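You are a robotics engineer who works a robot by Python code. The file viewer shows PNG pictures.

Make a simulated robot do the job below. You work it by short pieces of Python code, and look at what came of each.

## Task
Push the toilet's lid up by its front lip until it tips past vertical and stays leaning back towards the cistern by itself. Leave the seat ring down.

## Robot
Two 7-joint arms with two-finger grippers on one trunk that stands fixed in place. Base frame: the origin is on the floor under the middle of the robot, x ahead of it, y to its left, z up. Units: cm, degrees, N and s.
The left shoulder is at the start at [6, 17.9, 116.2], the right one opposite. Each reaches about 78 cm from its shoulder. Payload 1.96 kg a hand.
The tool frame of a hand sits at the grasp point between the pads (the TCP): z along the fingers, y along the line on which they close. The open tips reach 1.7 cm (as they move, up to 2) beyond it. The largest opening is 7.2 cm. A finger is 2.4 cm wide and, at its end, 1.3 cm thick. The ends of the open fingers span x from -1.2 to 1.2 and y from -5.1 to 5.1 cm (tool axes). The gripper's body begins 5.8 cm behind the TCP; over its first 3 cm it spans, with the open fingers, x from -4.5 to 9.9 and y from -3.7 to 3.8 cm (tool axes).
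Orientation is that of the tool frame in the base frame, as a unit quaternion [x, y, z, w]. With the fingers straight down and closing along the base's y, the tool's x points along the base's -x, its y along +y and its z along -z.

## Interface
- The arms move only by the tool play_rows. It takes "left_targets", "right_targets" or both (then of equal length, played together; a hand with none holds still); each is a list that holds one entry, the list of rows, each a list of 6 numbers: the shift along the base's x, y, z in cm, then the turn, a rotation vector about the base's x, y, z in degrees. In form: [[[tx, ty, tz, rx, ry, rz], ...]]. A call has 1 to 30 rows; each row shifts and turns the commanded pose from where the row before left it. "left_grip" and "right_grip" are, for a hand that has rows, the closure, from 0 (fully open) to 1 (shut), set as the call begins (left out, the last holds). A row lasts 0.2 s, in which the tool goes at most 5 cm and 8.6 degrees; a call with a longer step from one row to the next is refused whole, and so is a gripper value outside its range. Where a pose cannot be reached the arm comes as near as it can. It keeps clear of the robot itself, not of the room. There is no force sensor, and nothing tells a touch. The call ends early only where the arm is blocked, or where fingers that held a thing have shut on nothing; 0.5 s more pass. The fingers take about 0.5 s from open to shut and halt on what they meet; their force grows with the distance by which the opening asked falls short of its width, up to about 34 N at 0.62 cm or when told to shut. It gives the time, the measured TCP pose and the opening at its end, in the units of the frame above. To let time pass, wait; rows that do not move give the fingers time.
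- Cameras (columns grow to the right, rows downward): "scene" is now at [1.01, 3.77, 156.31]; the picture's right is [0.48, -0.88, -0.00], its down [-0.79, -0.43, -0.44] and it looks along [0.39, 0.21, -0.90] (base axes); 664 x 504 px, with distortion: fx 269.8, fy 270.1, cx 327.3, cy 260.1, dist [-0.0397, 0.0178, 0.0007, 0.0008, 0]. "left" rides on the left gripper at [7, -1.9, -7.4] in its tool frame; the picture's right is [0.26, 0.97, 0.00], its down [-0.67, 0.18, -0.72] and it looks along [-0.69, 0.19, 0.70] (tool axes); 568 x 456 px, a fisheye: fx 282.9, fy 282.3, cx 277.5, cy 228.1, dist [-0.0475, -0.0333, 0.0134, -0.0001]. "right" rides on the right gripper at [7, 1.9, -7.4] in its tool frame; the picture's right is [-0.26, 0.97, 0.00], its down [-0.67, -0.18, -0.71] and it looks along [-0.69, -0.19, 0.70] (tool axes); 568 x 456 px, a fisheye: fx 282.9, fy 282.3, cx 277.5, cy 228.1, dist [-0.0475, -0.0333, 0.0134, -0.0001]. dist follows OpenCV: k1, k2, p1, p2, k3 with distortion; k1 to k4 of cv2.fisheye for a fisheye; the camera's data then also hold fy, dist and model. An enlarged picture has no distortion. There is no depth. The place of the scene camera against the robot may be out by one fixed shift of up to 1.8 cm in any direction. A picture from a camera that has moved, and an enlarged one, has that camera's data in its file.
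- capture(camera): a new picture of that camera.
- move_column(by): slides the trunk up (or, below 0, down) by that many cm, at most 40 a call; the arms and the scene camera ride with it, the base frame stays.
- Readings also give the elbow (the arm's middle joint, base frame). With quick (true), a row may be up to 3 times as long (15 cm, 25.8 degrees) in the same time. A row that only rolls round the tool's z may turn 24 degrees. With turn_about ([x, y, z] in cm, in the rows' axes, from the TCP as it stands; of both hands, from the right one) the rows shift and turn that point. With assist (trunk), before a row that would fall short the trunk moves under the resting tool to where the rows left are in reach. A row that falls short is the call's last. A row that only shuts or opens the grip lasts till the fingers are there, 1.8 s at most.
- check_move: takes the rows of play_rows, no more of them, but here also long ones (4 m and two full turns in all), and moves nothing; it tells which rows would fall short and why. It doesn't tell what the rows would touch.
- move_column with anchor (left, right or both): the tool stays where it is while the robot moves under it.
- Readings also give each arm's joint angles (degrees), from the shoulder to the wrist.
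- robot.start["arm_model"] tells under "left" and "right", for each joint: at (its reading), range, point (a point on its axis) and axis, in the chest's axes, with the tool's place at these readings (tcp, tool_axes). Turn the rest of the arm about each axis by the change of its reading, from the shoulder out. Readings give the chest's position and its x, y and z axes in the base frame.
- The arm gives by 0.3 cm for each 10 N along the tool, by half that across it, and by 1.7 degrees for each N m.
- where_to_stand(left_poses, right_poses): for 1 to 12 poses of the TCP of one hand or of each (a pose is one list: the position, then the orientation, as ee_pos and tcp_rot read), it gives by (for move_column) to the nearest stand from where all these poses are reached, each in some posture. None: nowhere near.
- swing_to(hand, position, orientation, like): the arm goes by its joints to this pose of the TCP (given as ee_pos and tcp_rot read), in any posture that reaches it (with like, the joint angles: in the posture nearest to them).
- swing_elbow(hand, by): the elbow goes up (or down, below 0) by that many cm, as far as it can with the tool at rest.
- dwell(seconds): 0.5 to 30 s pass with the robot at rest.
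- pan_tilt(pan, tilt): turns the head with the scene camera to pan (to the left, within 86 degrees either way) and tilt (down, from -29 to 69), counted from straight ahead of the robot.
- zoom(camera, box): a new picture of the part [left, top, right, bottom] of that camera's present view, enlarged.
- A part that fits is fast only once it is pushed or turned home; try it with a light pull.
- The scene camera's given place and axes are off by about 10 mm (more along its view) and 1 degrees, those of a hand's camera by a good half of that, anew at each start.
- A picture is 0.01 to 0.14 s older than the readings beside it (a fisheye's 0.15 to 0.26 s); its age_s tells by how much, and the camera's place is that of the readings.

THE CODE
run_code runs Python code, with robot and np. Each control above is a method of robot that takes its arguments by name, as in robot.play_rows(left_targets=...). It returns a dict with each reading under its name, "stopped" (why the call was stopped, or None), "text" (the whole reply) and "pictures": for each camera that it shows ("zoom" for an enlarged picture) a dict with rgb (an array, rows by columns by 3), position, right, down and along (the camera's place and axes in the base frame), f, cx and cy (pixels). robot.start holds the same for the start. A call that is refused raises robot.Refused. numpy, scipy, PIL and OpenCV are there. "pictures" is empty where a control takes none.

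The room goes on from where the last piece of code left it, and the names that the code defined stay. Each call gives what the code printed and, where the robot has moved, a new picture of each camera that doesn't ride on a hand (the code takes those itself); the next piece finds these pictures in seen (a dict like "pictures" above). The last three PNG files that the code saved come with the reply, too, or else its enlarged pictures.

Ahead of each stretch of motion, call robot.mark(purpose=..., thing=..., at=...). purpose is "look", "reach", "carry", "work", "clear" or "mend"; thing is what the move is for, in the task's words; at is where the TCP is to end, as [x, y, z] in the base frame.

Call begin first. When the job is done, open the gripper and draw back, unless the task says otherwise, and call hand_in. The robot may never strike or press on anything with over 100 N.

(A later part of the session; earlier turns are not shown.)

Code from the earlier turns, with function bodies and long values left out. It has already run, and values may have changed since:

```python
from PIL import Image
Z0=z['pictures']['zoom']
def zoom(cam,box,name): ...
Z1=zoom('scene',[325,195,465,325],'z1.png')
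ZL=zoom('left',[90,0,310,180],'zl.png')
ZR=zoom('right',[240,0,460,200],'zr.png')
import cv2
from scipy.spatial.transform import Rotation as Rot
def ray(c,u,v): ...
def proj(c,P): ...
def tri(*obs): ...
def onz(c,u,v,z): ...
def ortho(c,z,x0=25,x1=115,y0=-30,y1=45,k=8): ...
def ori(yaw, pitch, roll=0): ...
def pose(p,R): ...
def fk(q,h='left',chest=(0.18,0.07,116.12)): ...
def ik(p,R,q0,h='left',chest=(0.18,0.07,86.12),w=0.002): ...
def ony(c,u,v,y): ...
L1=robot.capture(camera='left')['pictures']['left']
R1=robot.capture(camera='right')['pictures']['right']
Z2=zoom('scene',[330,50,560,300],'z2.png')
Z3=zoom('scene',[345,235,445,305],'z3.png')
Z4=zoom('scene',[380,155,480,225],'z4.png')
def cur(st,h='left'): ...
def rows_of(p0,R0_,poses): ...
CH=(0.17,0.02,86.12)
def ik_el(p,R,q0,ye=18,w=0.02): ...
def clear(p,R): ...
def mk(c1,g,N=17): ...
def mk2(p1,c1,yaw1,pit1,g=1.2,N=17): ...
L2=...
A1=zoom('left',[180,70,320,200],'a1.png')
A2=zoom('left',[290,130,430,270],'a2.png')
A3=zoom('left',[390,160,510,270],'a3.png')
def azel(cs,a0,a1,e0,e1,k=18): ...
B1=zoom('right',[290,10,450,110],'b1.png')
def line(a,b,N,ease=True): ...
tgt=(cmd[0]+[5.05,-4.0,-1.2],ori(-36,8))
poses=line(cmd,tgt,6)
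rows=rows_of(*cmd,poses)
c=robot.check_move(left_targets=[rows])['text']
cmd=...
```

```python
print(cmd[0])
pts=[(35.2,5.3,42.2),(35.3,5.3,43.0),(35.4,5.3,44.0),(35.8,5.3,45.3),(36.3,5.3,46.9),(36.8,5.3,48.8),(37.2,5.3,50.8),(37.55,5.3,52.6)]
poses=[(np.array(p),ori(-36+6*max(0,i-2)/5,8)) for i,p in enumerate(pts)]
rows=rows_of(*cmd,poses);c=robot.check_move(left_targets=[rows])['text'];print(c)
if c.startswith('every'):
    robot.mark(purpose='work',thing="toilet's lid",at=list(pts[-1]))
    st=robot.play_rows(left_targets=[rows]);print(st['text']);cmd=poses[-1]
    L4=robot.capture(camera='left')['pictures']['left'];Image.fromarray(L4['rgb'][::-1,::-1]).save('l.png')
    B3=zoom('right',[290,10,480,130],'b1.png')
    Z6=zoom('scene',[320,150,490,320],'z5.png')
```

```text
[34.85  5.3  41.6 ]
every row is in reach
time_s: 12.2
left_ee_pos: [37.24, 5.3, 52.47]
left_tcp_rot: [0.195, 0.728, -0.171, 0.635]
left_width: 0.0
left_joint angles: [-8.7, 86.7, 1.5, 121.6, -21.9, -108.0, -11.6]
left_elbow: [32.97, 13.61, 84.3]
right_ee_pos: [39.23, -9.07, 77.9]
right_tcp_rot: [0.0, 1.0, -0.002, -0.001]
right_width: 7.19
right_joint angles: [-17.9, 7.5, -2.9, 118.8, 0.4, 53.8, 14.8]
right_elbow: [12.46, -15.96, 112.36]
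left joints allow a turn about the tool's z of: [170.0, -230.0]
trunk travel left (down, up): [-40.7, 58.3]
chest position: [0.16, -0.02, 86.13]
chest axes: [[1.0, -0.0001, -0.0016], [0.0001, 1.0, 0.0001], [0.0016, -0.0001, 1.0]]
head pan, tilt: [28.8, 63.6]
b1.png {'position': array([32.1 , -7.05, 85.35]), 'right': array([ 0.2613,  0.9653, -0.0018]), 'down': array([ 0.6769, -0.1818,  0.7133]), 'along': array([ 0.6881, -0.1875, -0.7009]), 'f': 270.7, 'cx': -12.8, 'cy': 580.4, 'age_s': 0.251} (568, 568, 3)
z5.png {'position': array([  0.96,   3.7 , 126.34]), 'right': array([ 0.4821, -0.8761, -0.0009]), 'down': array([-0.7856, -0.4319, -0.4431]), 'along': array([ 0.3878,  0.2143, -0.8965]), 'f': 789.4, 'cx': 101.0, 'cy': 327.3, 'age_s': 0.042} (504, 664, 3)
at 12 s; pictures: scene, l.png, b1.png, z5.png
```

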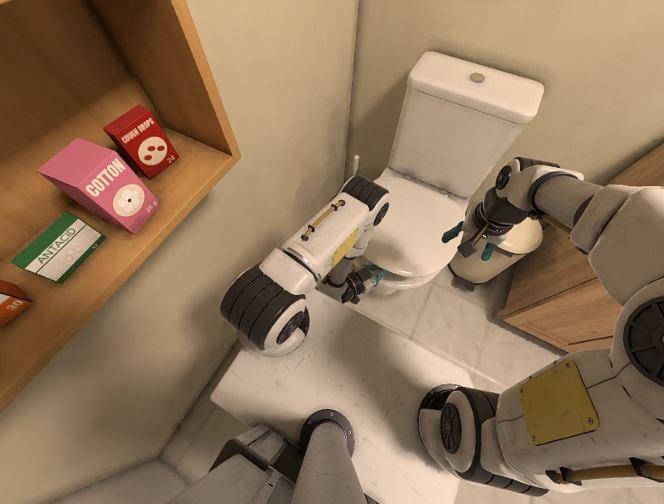

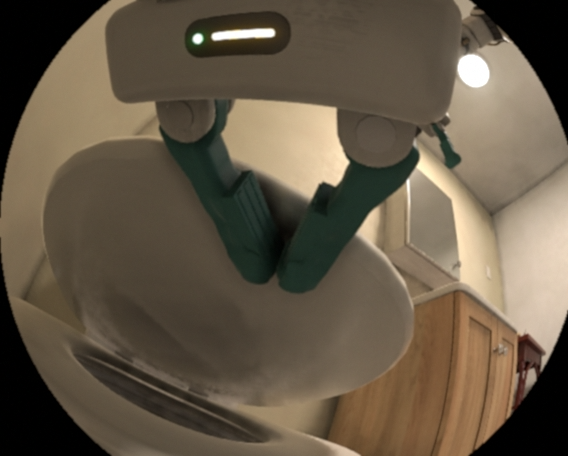

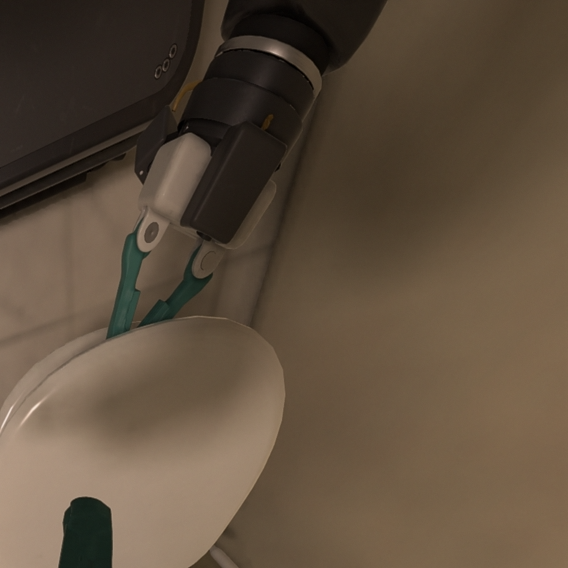

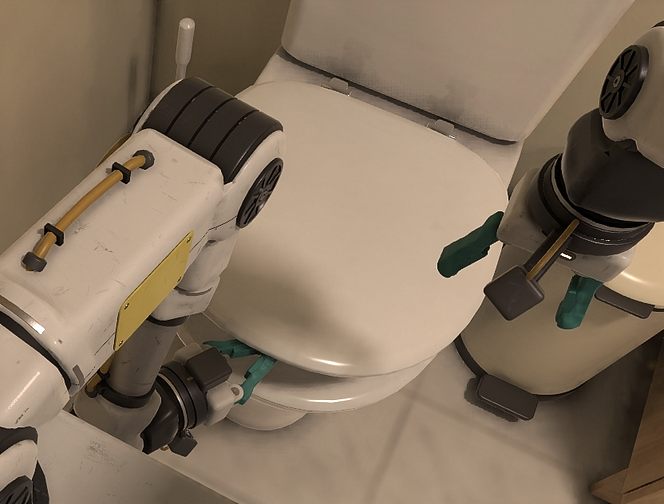

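```python
def tri_xz(*obs):
    A=[];b=[]
    for ob in obs:
        o,d=ray(*ob) if len(ob)==3 else ob
        n=np.array([-d[2],d[0]]);n/=np.linalg.norm(n);A.append(n);b.append(n@o[[0,2]])
    A=np.array(A);x=np.linalg.lstsq(A,b,rcond=None)[0];return x.round(2),(A@x-b).round(2)
l2=(L2['position'],np.array([1,0,.572]))
print('cistern lid lower edge',tri_xz((Z2,375,116),(Z0,365,157)),tri_xz((Z2,375,116),(Z0,365,157),l2,(R1,455,366),(L1,75,355)),tri_xz(l2,(R1,455,366),(L1,75,355)))
print('hinge',tri_xz((Z4,412,280),(Z4,176,186),(Z1,424,152),(L1,119,213),(R1,412,238),(ZL,417,444),(ZR,98,473)))
H=np.array([82.3,44.7]);r=43.6;th0=11.4;th1=90.6;N=26;poses=[]
for i in range(1,N+1):
    u=i/N;t=0.3*u+0.7*(3*u*u-2*u**3);th=th0+(th1-th0)*t
    x=H[0]-r*np.cos(np.radians(th))-2;z=H[1]+r*np.sin(np.radians(th))-0.7;y=5.3+2.2*min(1,t*2)
    yw=np.degrees(np.arctan2(y-17.85,x-6))+(-30+21.7)*max(0,1-t/0.55)
    pit=np.interp(t,[0,0.2,0.4,1],[8,11,10,-1])
    poses.append((np.array([x,y,z]),ori(yw,pit)))
rows=rows_of(*cmd,poses);print(np.linalg.norm(np.array(rows)[:,:3],axis=1).round(1))
q=np.array(st['left_joint angles'])
for p,R in poses:
    q,e=ik(p,R,q);print(p.round(1),q.round(0),round(e,2),fk(q,chest=CH)[2][[3,5]].round(0).tolist())
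print(robot.check_move(left_targets=[rows])['text'])
```

```text
cistern lid lower edge (array([88.12, 75.3 ]), array([0., 0.])) (array([86.93, 76.11]), array([ 0.11, -0.21, -0.12, -0.61,  0.78])) (array([86.62, 76.08]), array([ 0.01, -0.69,  0.69]))
hinge (array([81.84, 45.74]), array([ 0.08,  0.  , -0.51,  0.8 , -0.46,  0.63, -0.55]))
[0.9 1.2 1.5 1.8 2.1 2.3 2.5 2.7 2.8 3.  3.  3.1 3.1 3.1 3.1 3.  3.  2.8
 2.7 2.5 2.3 2.1 1.8 1.5 1.2 0.9]
[37.7  5.4 53.5] [  -9.   84.    2.  123.  -21. -107.  -11.] 0.0 [[33.0, 14.0, 86.0], [22.0, 14.0, 56.0]]
[38.   5.5 54.7] [  -8.   81.    2.  126.  -21. -106.  -11.] 0.0 [[33.0, 14.0, 87.0], [22.0, 14.0, 57.0]]
[38.4  5.6 56.2] [  -8.   78.    3.  129.  -20. -105.  -11.] 0.0 [[33.0, 14.0, 89.0], [22.0, 14.0, 59.0]]
[39.   5.7 57.9] [  -7.   73.    3.  132.  -19. -103.  -11.] 0.0 [[33.0, 14.0, 91.0], [22.0, 14.0, 61.0]]
[39.7  5.9 59.9] [  -7.   68.    4.  135.  -17. -101.  -10.] 0.0 [[32.0, 15.0, 93.0], [23.0, 14.0, 63.0]]
[40.6  6.  62. ] [ -6.  62.   5. 138. -15. -97.  -9.] 0.0 [[31.0, 15.0, 96.0], [24.0, 14.0, 65.0]]
[41.7  6.2 64.3] [ -5.  55.   6. 140. -13. -93.  -8.] 0.0 [[30.0, 15.0, 99.0], [25.0, 13.0, 68.0]]
[43.   6.4 66.6] [ -5.  49.   7. 142. -11. -88.  -7.] 0.0 [[28.0, 16.0, 101.0], [26.0, 13.0, 70.0]]
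[44.6  6.6 69. ] [ -4.  43.   8. 142.  -9. -83.  -6.] 0.0 [[27.0, 16.0, 104.0], [27.0, 13.0, 72.0]]
[46.3  6.8 71.3] [ -4.  37.   9. 142.  -7. -77.  -5.] 0.0 [[25.0, 16.0, 106.0], [29.0, 13.0, 75.0]]
[48.3  7.  73.6] [ -3.  32.   9. 140.  -5. -71.  -4.] 0.0 [[23.0, 16.0, 107.0], [31.0, 12.0, 77.0]]
[50.5  7.3 75.8] [ -3.  29.   9. 137.  -3. -66.  -4.] 0.0 [[22.0, 16.0, 108.0], [33.0, 12.0, 79.0]]
[52.9  7.5 77.9] [ -3.  27.   9. 133.  -2. -61.  -4.] 0.0 [[21.0, 16.0, 109.0], [35.0, 12.0, 81.0]]
[55.4  7.5 79.8] [ -3.  27.   9. 128.   0. -57.  -4.] 0.0 [[21.0, 16.0, 109.0], [37.0, 11.0, 82.0]]
[58.   7.5 81.4] [ -3.  27.   9. 122.   0. -53.  -4.] 0.0 [[21.0, 16.0, 109.0], [40.0, 11.0, 83.0]]
[60.6  7.5 82.9] [ -3.  29.   9. 116.   0. -49.  -4.] 0.0 [[22.0, 16.0, 108.0], [42.0, 11.0, 85.0]]
[63.3  7.5 84.1] [ -3.  31.   8. 109.   0. -46.  -5.] 0.0 [[23.0, 16.0, 107.0], [45.0, 11.0, 86.0]]
[65.9  7.5 85.2] [ -3.  34.   8. 102.   0. -43.  -5.] 0.0 [[24.0, 16.0, 107.0], [47.0, 11.0, 86.0]]
[68.5  7.5 86. ] [ -3.  38.   8.  95.   1. -40.  -5.] 0.0 [[25.0, 16.0, 105.0], [50.0, 11.0, 87.0]]
[71.   7.5 86.6] [ -3.  42.   8.  87.   1. -37.  -5.] 0.0 [[26.0, 16.0, 104.0], [52.0, 10.0, 87.0]]
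[73.2  7.5 87. ] [ -4.  46.   7.  80.   1. -34.  -6.] 0.0 [[28.0, 16.0, 103.0], [55.0, 10.0, 87.0]]
[75.3  7.5 87.3] [ -4.  50.   7.  72.   0. -31.  -6.] 0.0 [[29.0, 16.0, 101.0], [57.0, 10.0, 88.0]]
[77.1  7.5 87.5] [ -4.  54.   7.  64.   0. -28.  -6.] 0.0 [[30.0, 16.0, 99.0], [59.0, 10.0, 88.0]]
[78.7  7.5 87.6] [ -5.  58.   7.  57.   0. -25.  -6.] 0.0 [[31.0, 15.0, 97.0], [60.0, 10.0, 87.0]]
[79.9  7.5 87.6] [ -5.  62.   7.  50.   0. -23.  -6.] 0.0 [[31.0, 15.0, 96.0], [61.0, 10.0, 87.0]]
[80.8  7.5 87.6] [ -5.  66.   7.  44.   0. -20.  -6.] 0.0 [[32.0, 15.0, 94.0], [62.0, 10.0, 87.0]]
every row is in reach
at 12 s; pictures: scene
```

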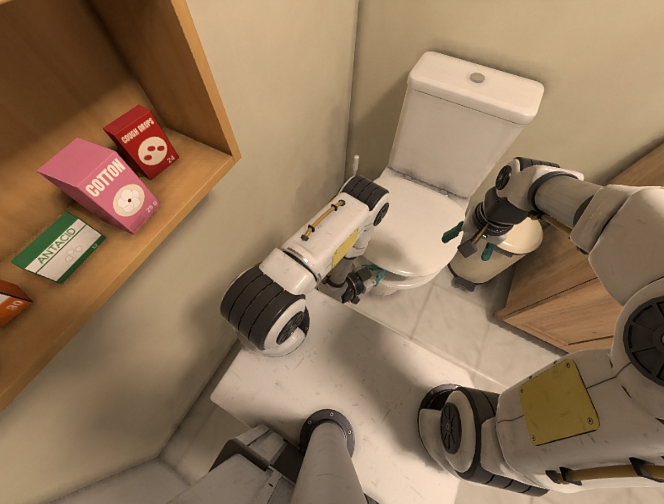

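```python
th1=91.3;poses=[]
for i in range(1,N+1):
    u=i/N;t=0.3*u+0.7*(3*u*u-2*u**3);th=th0+(th1-th0)*t
    x=H[0]-r*np.cos(np.radians(th))-2;z=H[1]+r*np.sin(np.radians(th))-0.7+0.7*t;y=5.3+2.2*min(1,t*2)
    yw=np.degrees(np.arctan2(y-17.85,x-6))+(-30+21.7)*max(0,1-t/0.55)
    pit=np.interp(t,[0,0.2,0.4,1],[8,11,11,-1])
    poses.append((np.array([x,y,z]),ori(yw,pit)))
rows=rows_of(*cmd,poses);c=robot.check_move(left_targets=[rows])['text'];print(c)
if c.startswith('every'):
    robot.mark(purpose='work',thing="toilet's lid",at=[float(v) for v in poses[-1][0]])
    st=robot.play_rows(left_targets=[rows]);print(st['text']);cmd=poses[-1]
    L5=robot.capture(camera='left')['pictures']['left'];R5=robot.capture(camera='right')['pictures']['right']
    Image.fromarray(np.hstack([L5['rgb'][::-1,::-1],R5['rgb'][::-1,::-1]])).save('l.png')
    Z7=zoom('scene',[330,10,580,300],'z5.png')
```

```text
every row is in reach
time_s: 18.6
left_ee_pos: [81.06, 7.62, 88.17]
left_tcp_rot: [0.048, 0.699, -0.046, 0.712]
left_width: 0.0
left_joint angles: [-5.4, 65.3, 6.3, 42.8, 0.7, -19.2, -6.6]
left_elbow: [31.83, 15.19, 94.34]
right_ee_pos: [39.22, -9.05, 77.9]
right_tcp_rot: [0.0, 1.0, -0.002, -0.001]
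right_width: 7.19
right_joint angles: [-17.9, 7.3, -2.9, 118.9, 0.4, 53.8, 14.8]
right_elbow: [12.54, -15.75, 112.6]
left joints allow a turn about the tool's z of: [320.0, -320.0]
trunk travel left (down, up): [-40.7, 58.3]
chest position: [0.22, -0.01, 86.13]
chest axes: [[1.0, 0.0, -0.0023], [0.0, 1.0, 0.0], [0.0023, 0.0, 1.0]]
head pan, tilt: [28.8, 63.6]
z5.png {'position': array([  1.04,   3.71, 126.34]), 'right': array([ 0.4822, -0.8761, -0.0011]), 'down': array([-0.7859, -0.432 , -0.4425]), 'along': array([ 0.3872,  0.2142, -0.8968]), 'f': 459.3, 'cx': 110.2, 'cy': 435.4, 'age_s': 0.039} (504, 664, 3)
at 19 s; pictures: scene, l.png, z5.png
```

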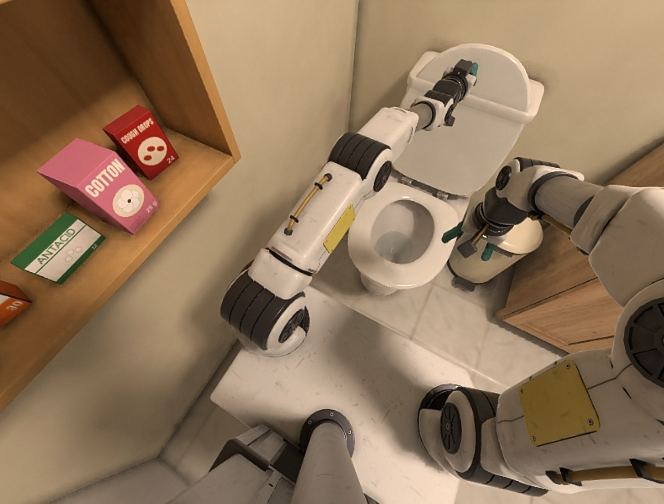

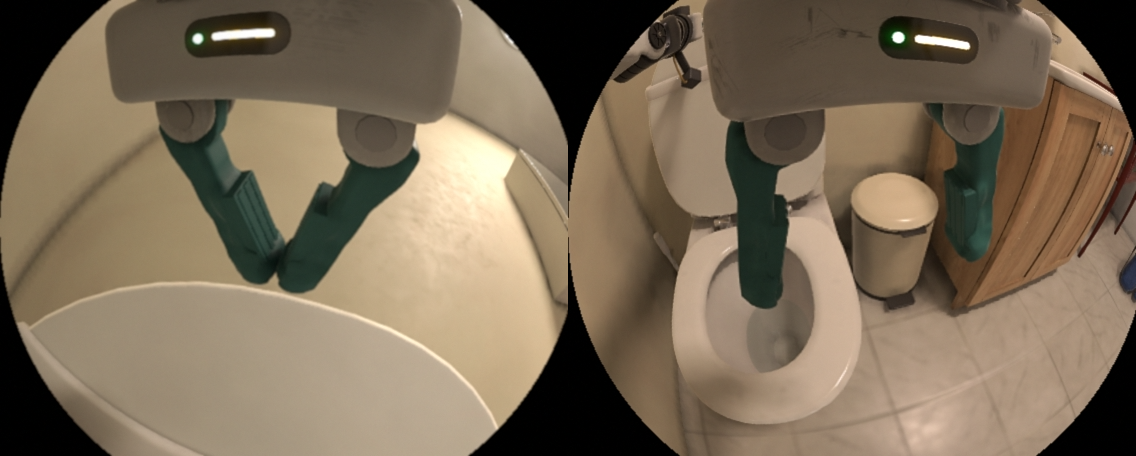

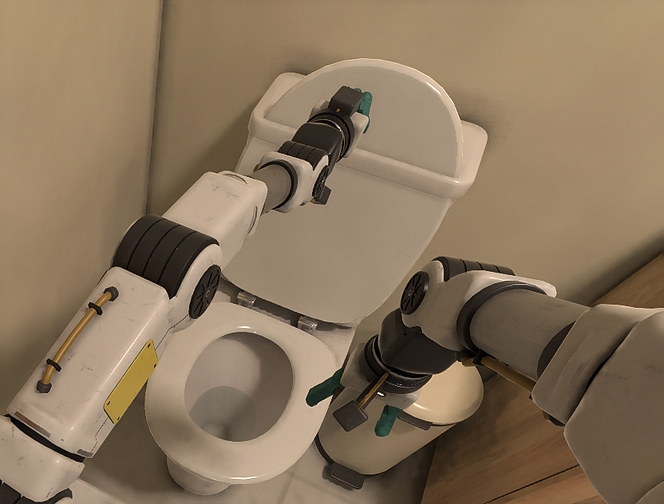

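```python
Z8=zoom('scene',[400,30,560,150],'z8.png')
L6=robot.capture(camera='left')['pictures']['left']
print('change',np.abs(cv2.GaussianBlur(L6['rgb'].astype(float)-L5['rgb'],(7,7),2)).max())
top=tri_xz((Z7,386,61),(L5,567-285,455-293));print('lid top',top,'lean',np.degrees(np.arctan2(top[0][0]-80.3,top[0][1]-45.7)))
tgt=(np.array([56,15.,84]),ori(-3.3,25))
poses=line(cmd,tgt,10);rows=rows_of(*cmd,poses);print(robot.check_move(left_targets=[rows])['text'])
q=np.array(st['left_joint angles'])
for p,R in poses:
    q,e=ik(p,R,q);print(p.round(1),q.round(0),fk(q,chest=CH)[2][3].round(0))
```

```text
z8.png {'position': array([  1.04,   3.71, 126.34]), 'right': array([ 0.4822, -0.8761, -0.0011]), 'down': array([-0.7859, -0.432 , -0.4425]), 'along': array([ 0.3872,  0.2142, -0.8968]), 'f': 1090.7, 'cx': -296.4, 'cy': 952.1, 'age_s': 0.039} (504, 664, 3)
change 6.437414750065865
lid top (array([88.97, 90.51]), array([ 0., -0.])) lean 10.950484465059482
every row is in reach
[79.9  7.9 88. ] [ -5.  61.   6.  50.   1. -21.  -6.] [31. 15. 96.]
[77.7  8.6 87.7] [ -4.  54.   6.  62.   2. -23.  -6.] [30. 16. 99.]
[75.   9.4 87.2] [ -3.  47.   6.  74.   2. -25.  -6.] [ 28.  16. 102.]
[71.9 10.3 86.7] [ -3.  40.   6.  85.   3. -26.  -6.] [ 26.  17. 105.]
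[68.6 11.2 86.1] [ -2.  34.   6.  94.   3. -26.  -6.] [ 24.  17. 107.]
[65.4 12.2 85.6] [ -1.  28.   6. 103.   3. -26.  -5.] [ 22.  17. 108.]
[62.3 13.1 85.1] [ -0.  22.   6. 111.   3. -25.  -5.] [ 19.  17. 110.]
[59.6 13.9 84.6] [  1.  18.   5. 117.   3. -23.  -4.] [ 17.  18. 111.]
[57.4 14.6 84.2] [  1.  14.   6. 121.   2. -22.  -3.] [ 16.  18. 112.]
[56. 15. 84.] [  2.  12.   6. 124.   2. -21.  -3.] [ 15.  18. 112.]
at 19 s; pictures: scene, z8.png
```

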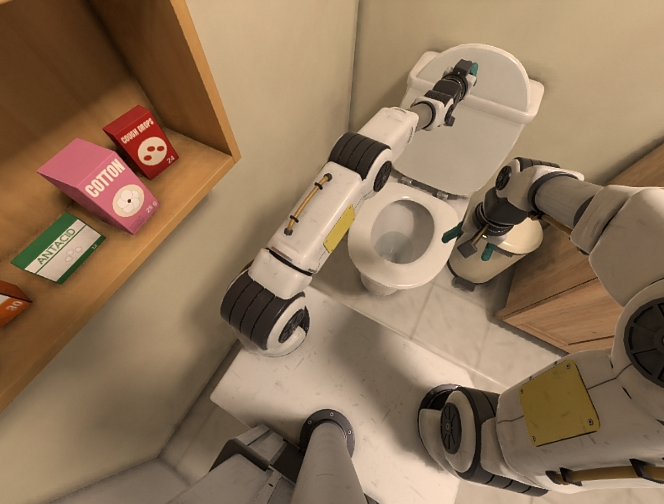

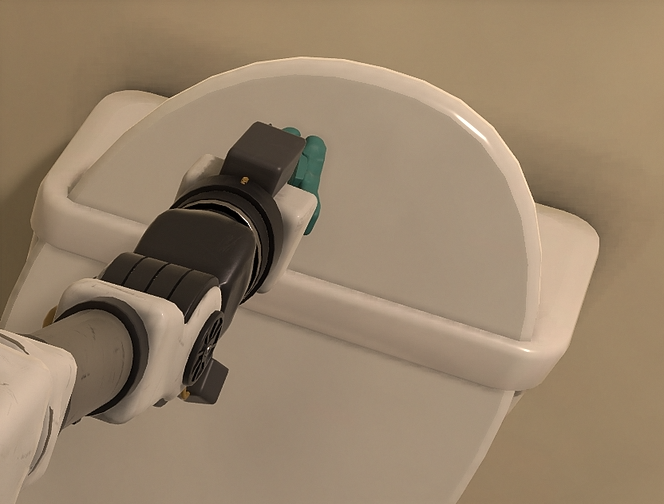

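```python
robot.mark(purpose='clear',thing="toilet's lid",at=[56,15,84])
st=robot.play_rows(left_targets=[rows],left_grip=0);print(st['text']);cmd=poses[-1]
Z9=zoom('scene',[330,10,580,300],'z5.png')
Z10=zoom('scene',[400,30,560,150],'z8.png')
L7=robot.capture(camera='left')['pictures']['left'];Image.fromarray(L7['rgb'][::-1,::-1]).save('l.png')
```

```text
time_s: 21.1
left_ee_pos: [55.55, 15.08, 83.6]
left_tcp_rot: [0.024, 0.842, -0.014, 0.538]
left_width: 7.16
left_joint angles: [1.9, 10.7, 5.4, 126.0, 1.9, -22.0, -2.7]
left_elbow: [14.05, 17.78, 112.3]
right_ee_pos: [39.24, -9.04, 77.89]
right_tcp_rot: [0.0, 1.0, -0.002, -0.001]
right_width: 7.19
right_joint angles: [-17.9, 7.5, -2.9, 118.7, 0.4, 53.8, 14.8]
right_elbow: [12.43, -15.64, 112.5]
left joints allow a turn about the tool's z of: [290.0, -320.0]
trunk travel left (down, up): [-40.7, 58.3]
chest position: [0.15, 0.01, 86.13]
chest axes: [[1.0, 0.0, -0.0015], [0.0, 1.0, -0.0002], [0.0015, 0.0002, 1.0]]
head pan, tilt: [28.8, 63.6]
z5.png {'position': array([  0.95,   3.73, 126.34]), 'right': array([ 4.822e-01, -8.761e-01, -6.000e-04]), 'down': array([-0.7855, -0.4321, -0.443 ]), 'along': array([ 0.3879,  0.2141, -0.8965]), 'f': 459.3, 'cx': 110.2, 'cy': 435.4, 'age_s': 0.045} (504, 664, 3)
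z8.png {'position': array([  0.95,   3.73, 126.34]), 'right': array([ 4.822e-01, -8.761e-01, -6.000e-04]), 'down': array([-0.7855, -0.4321, -0.443 ]), 'along': array([ 0.3879,  0.2141, -0.8965]), 'f': 1090.7, 'cx': -296.4, 'cy': 952.1, 'age_s': 0.045} (504, 664, 3)
at 21 s; pictures: scene, z5.png, z8.png, l.png
```

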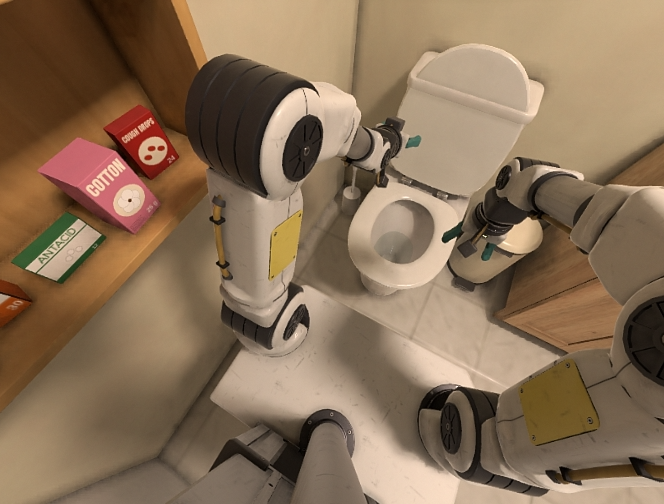

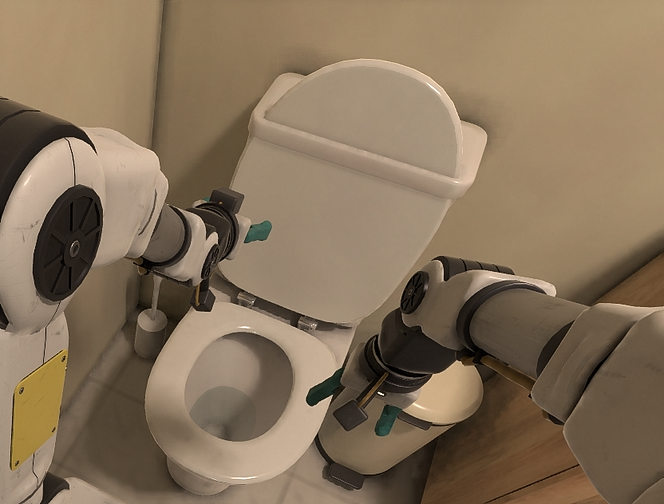

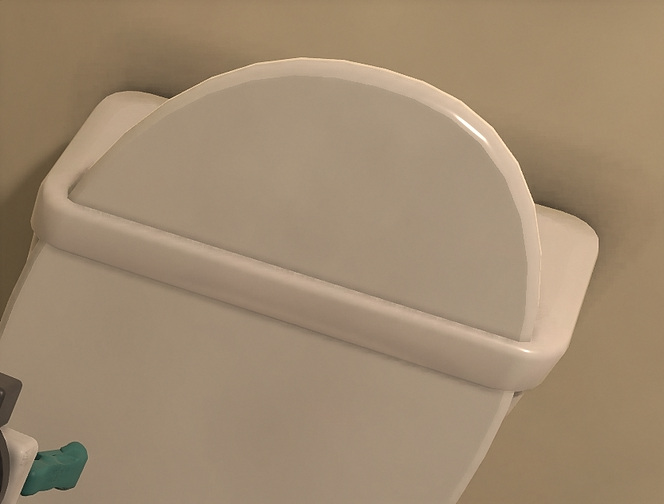

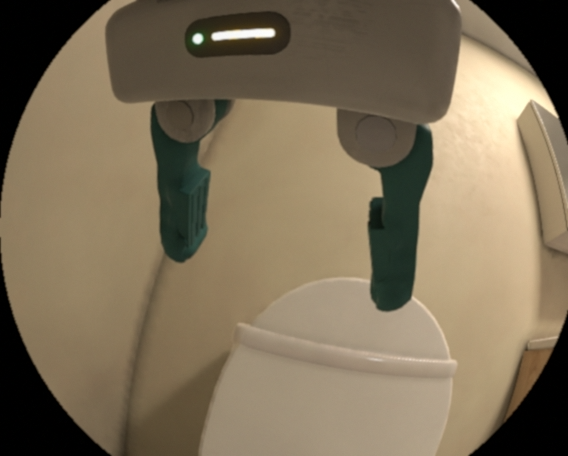

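Request:
hand_in()

```text
Handed in.
```

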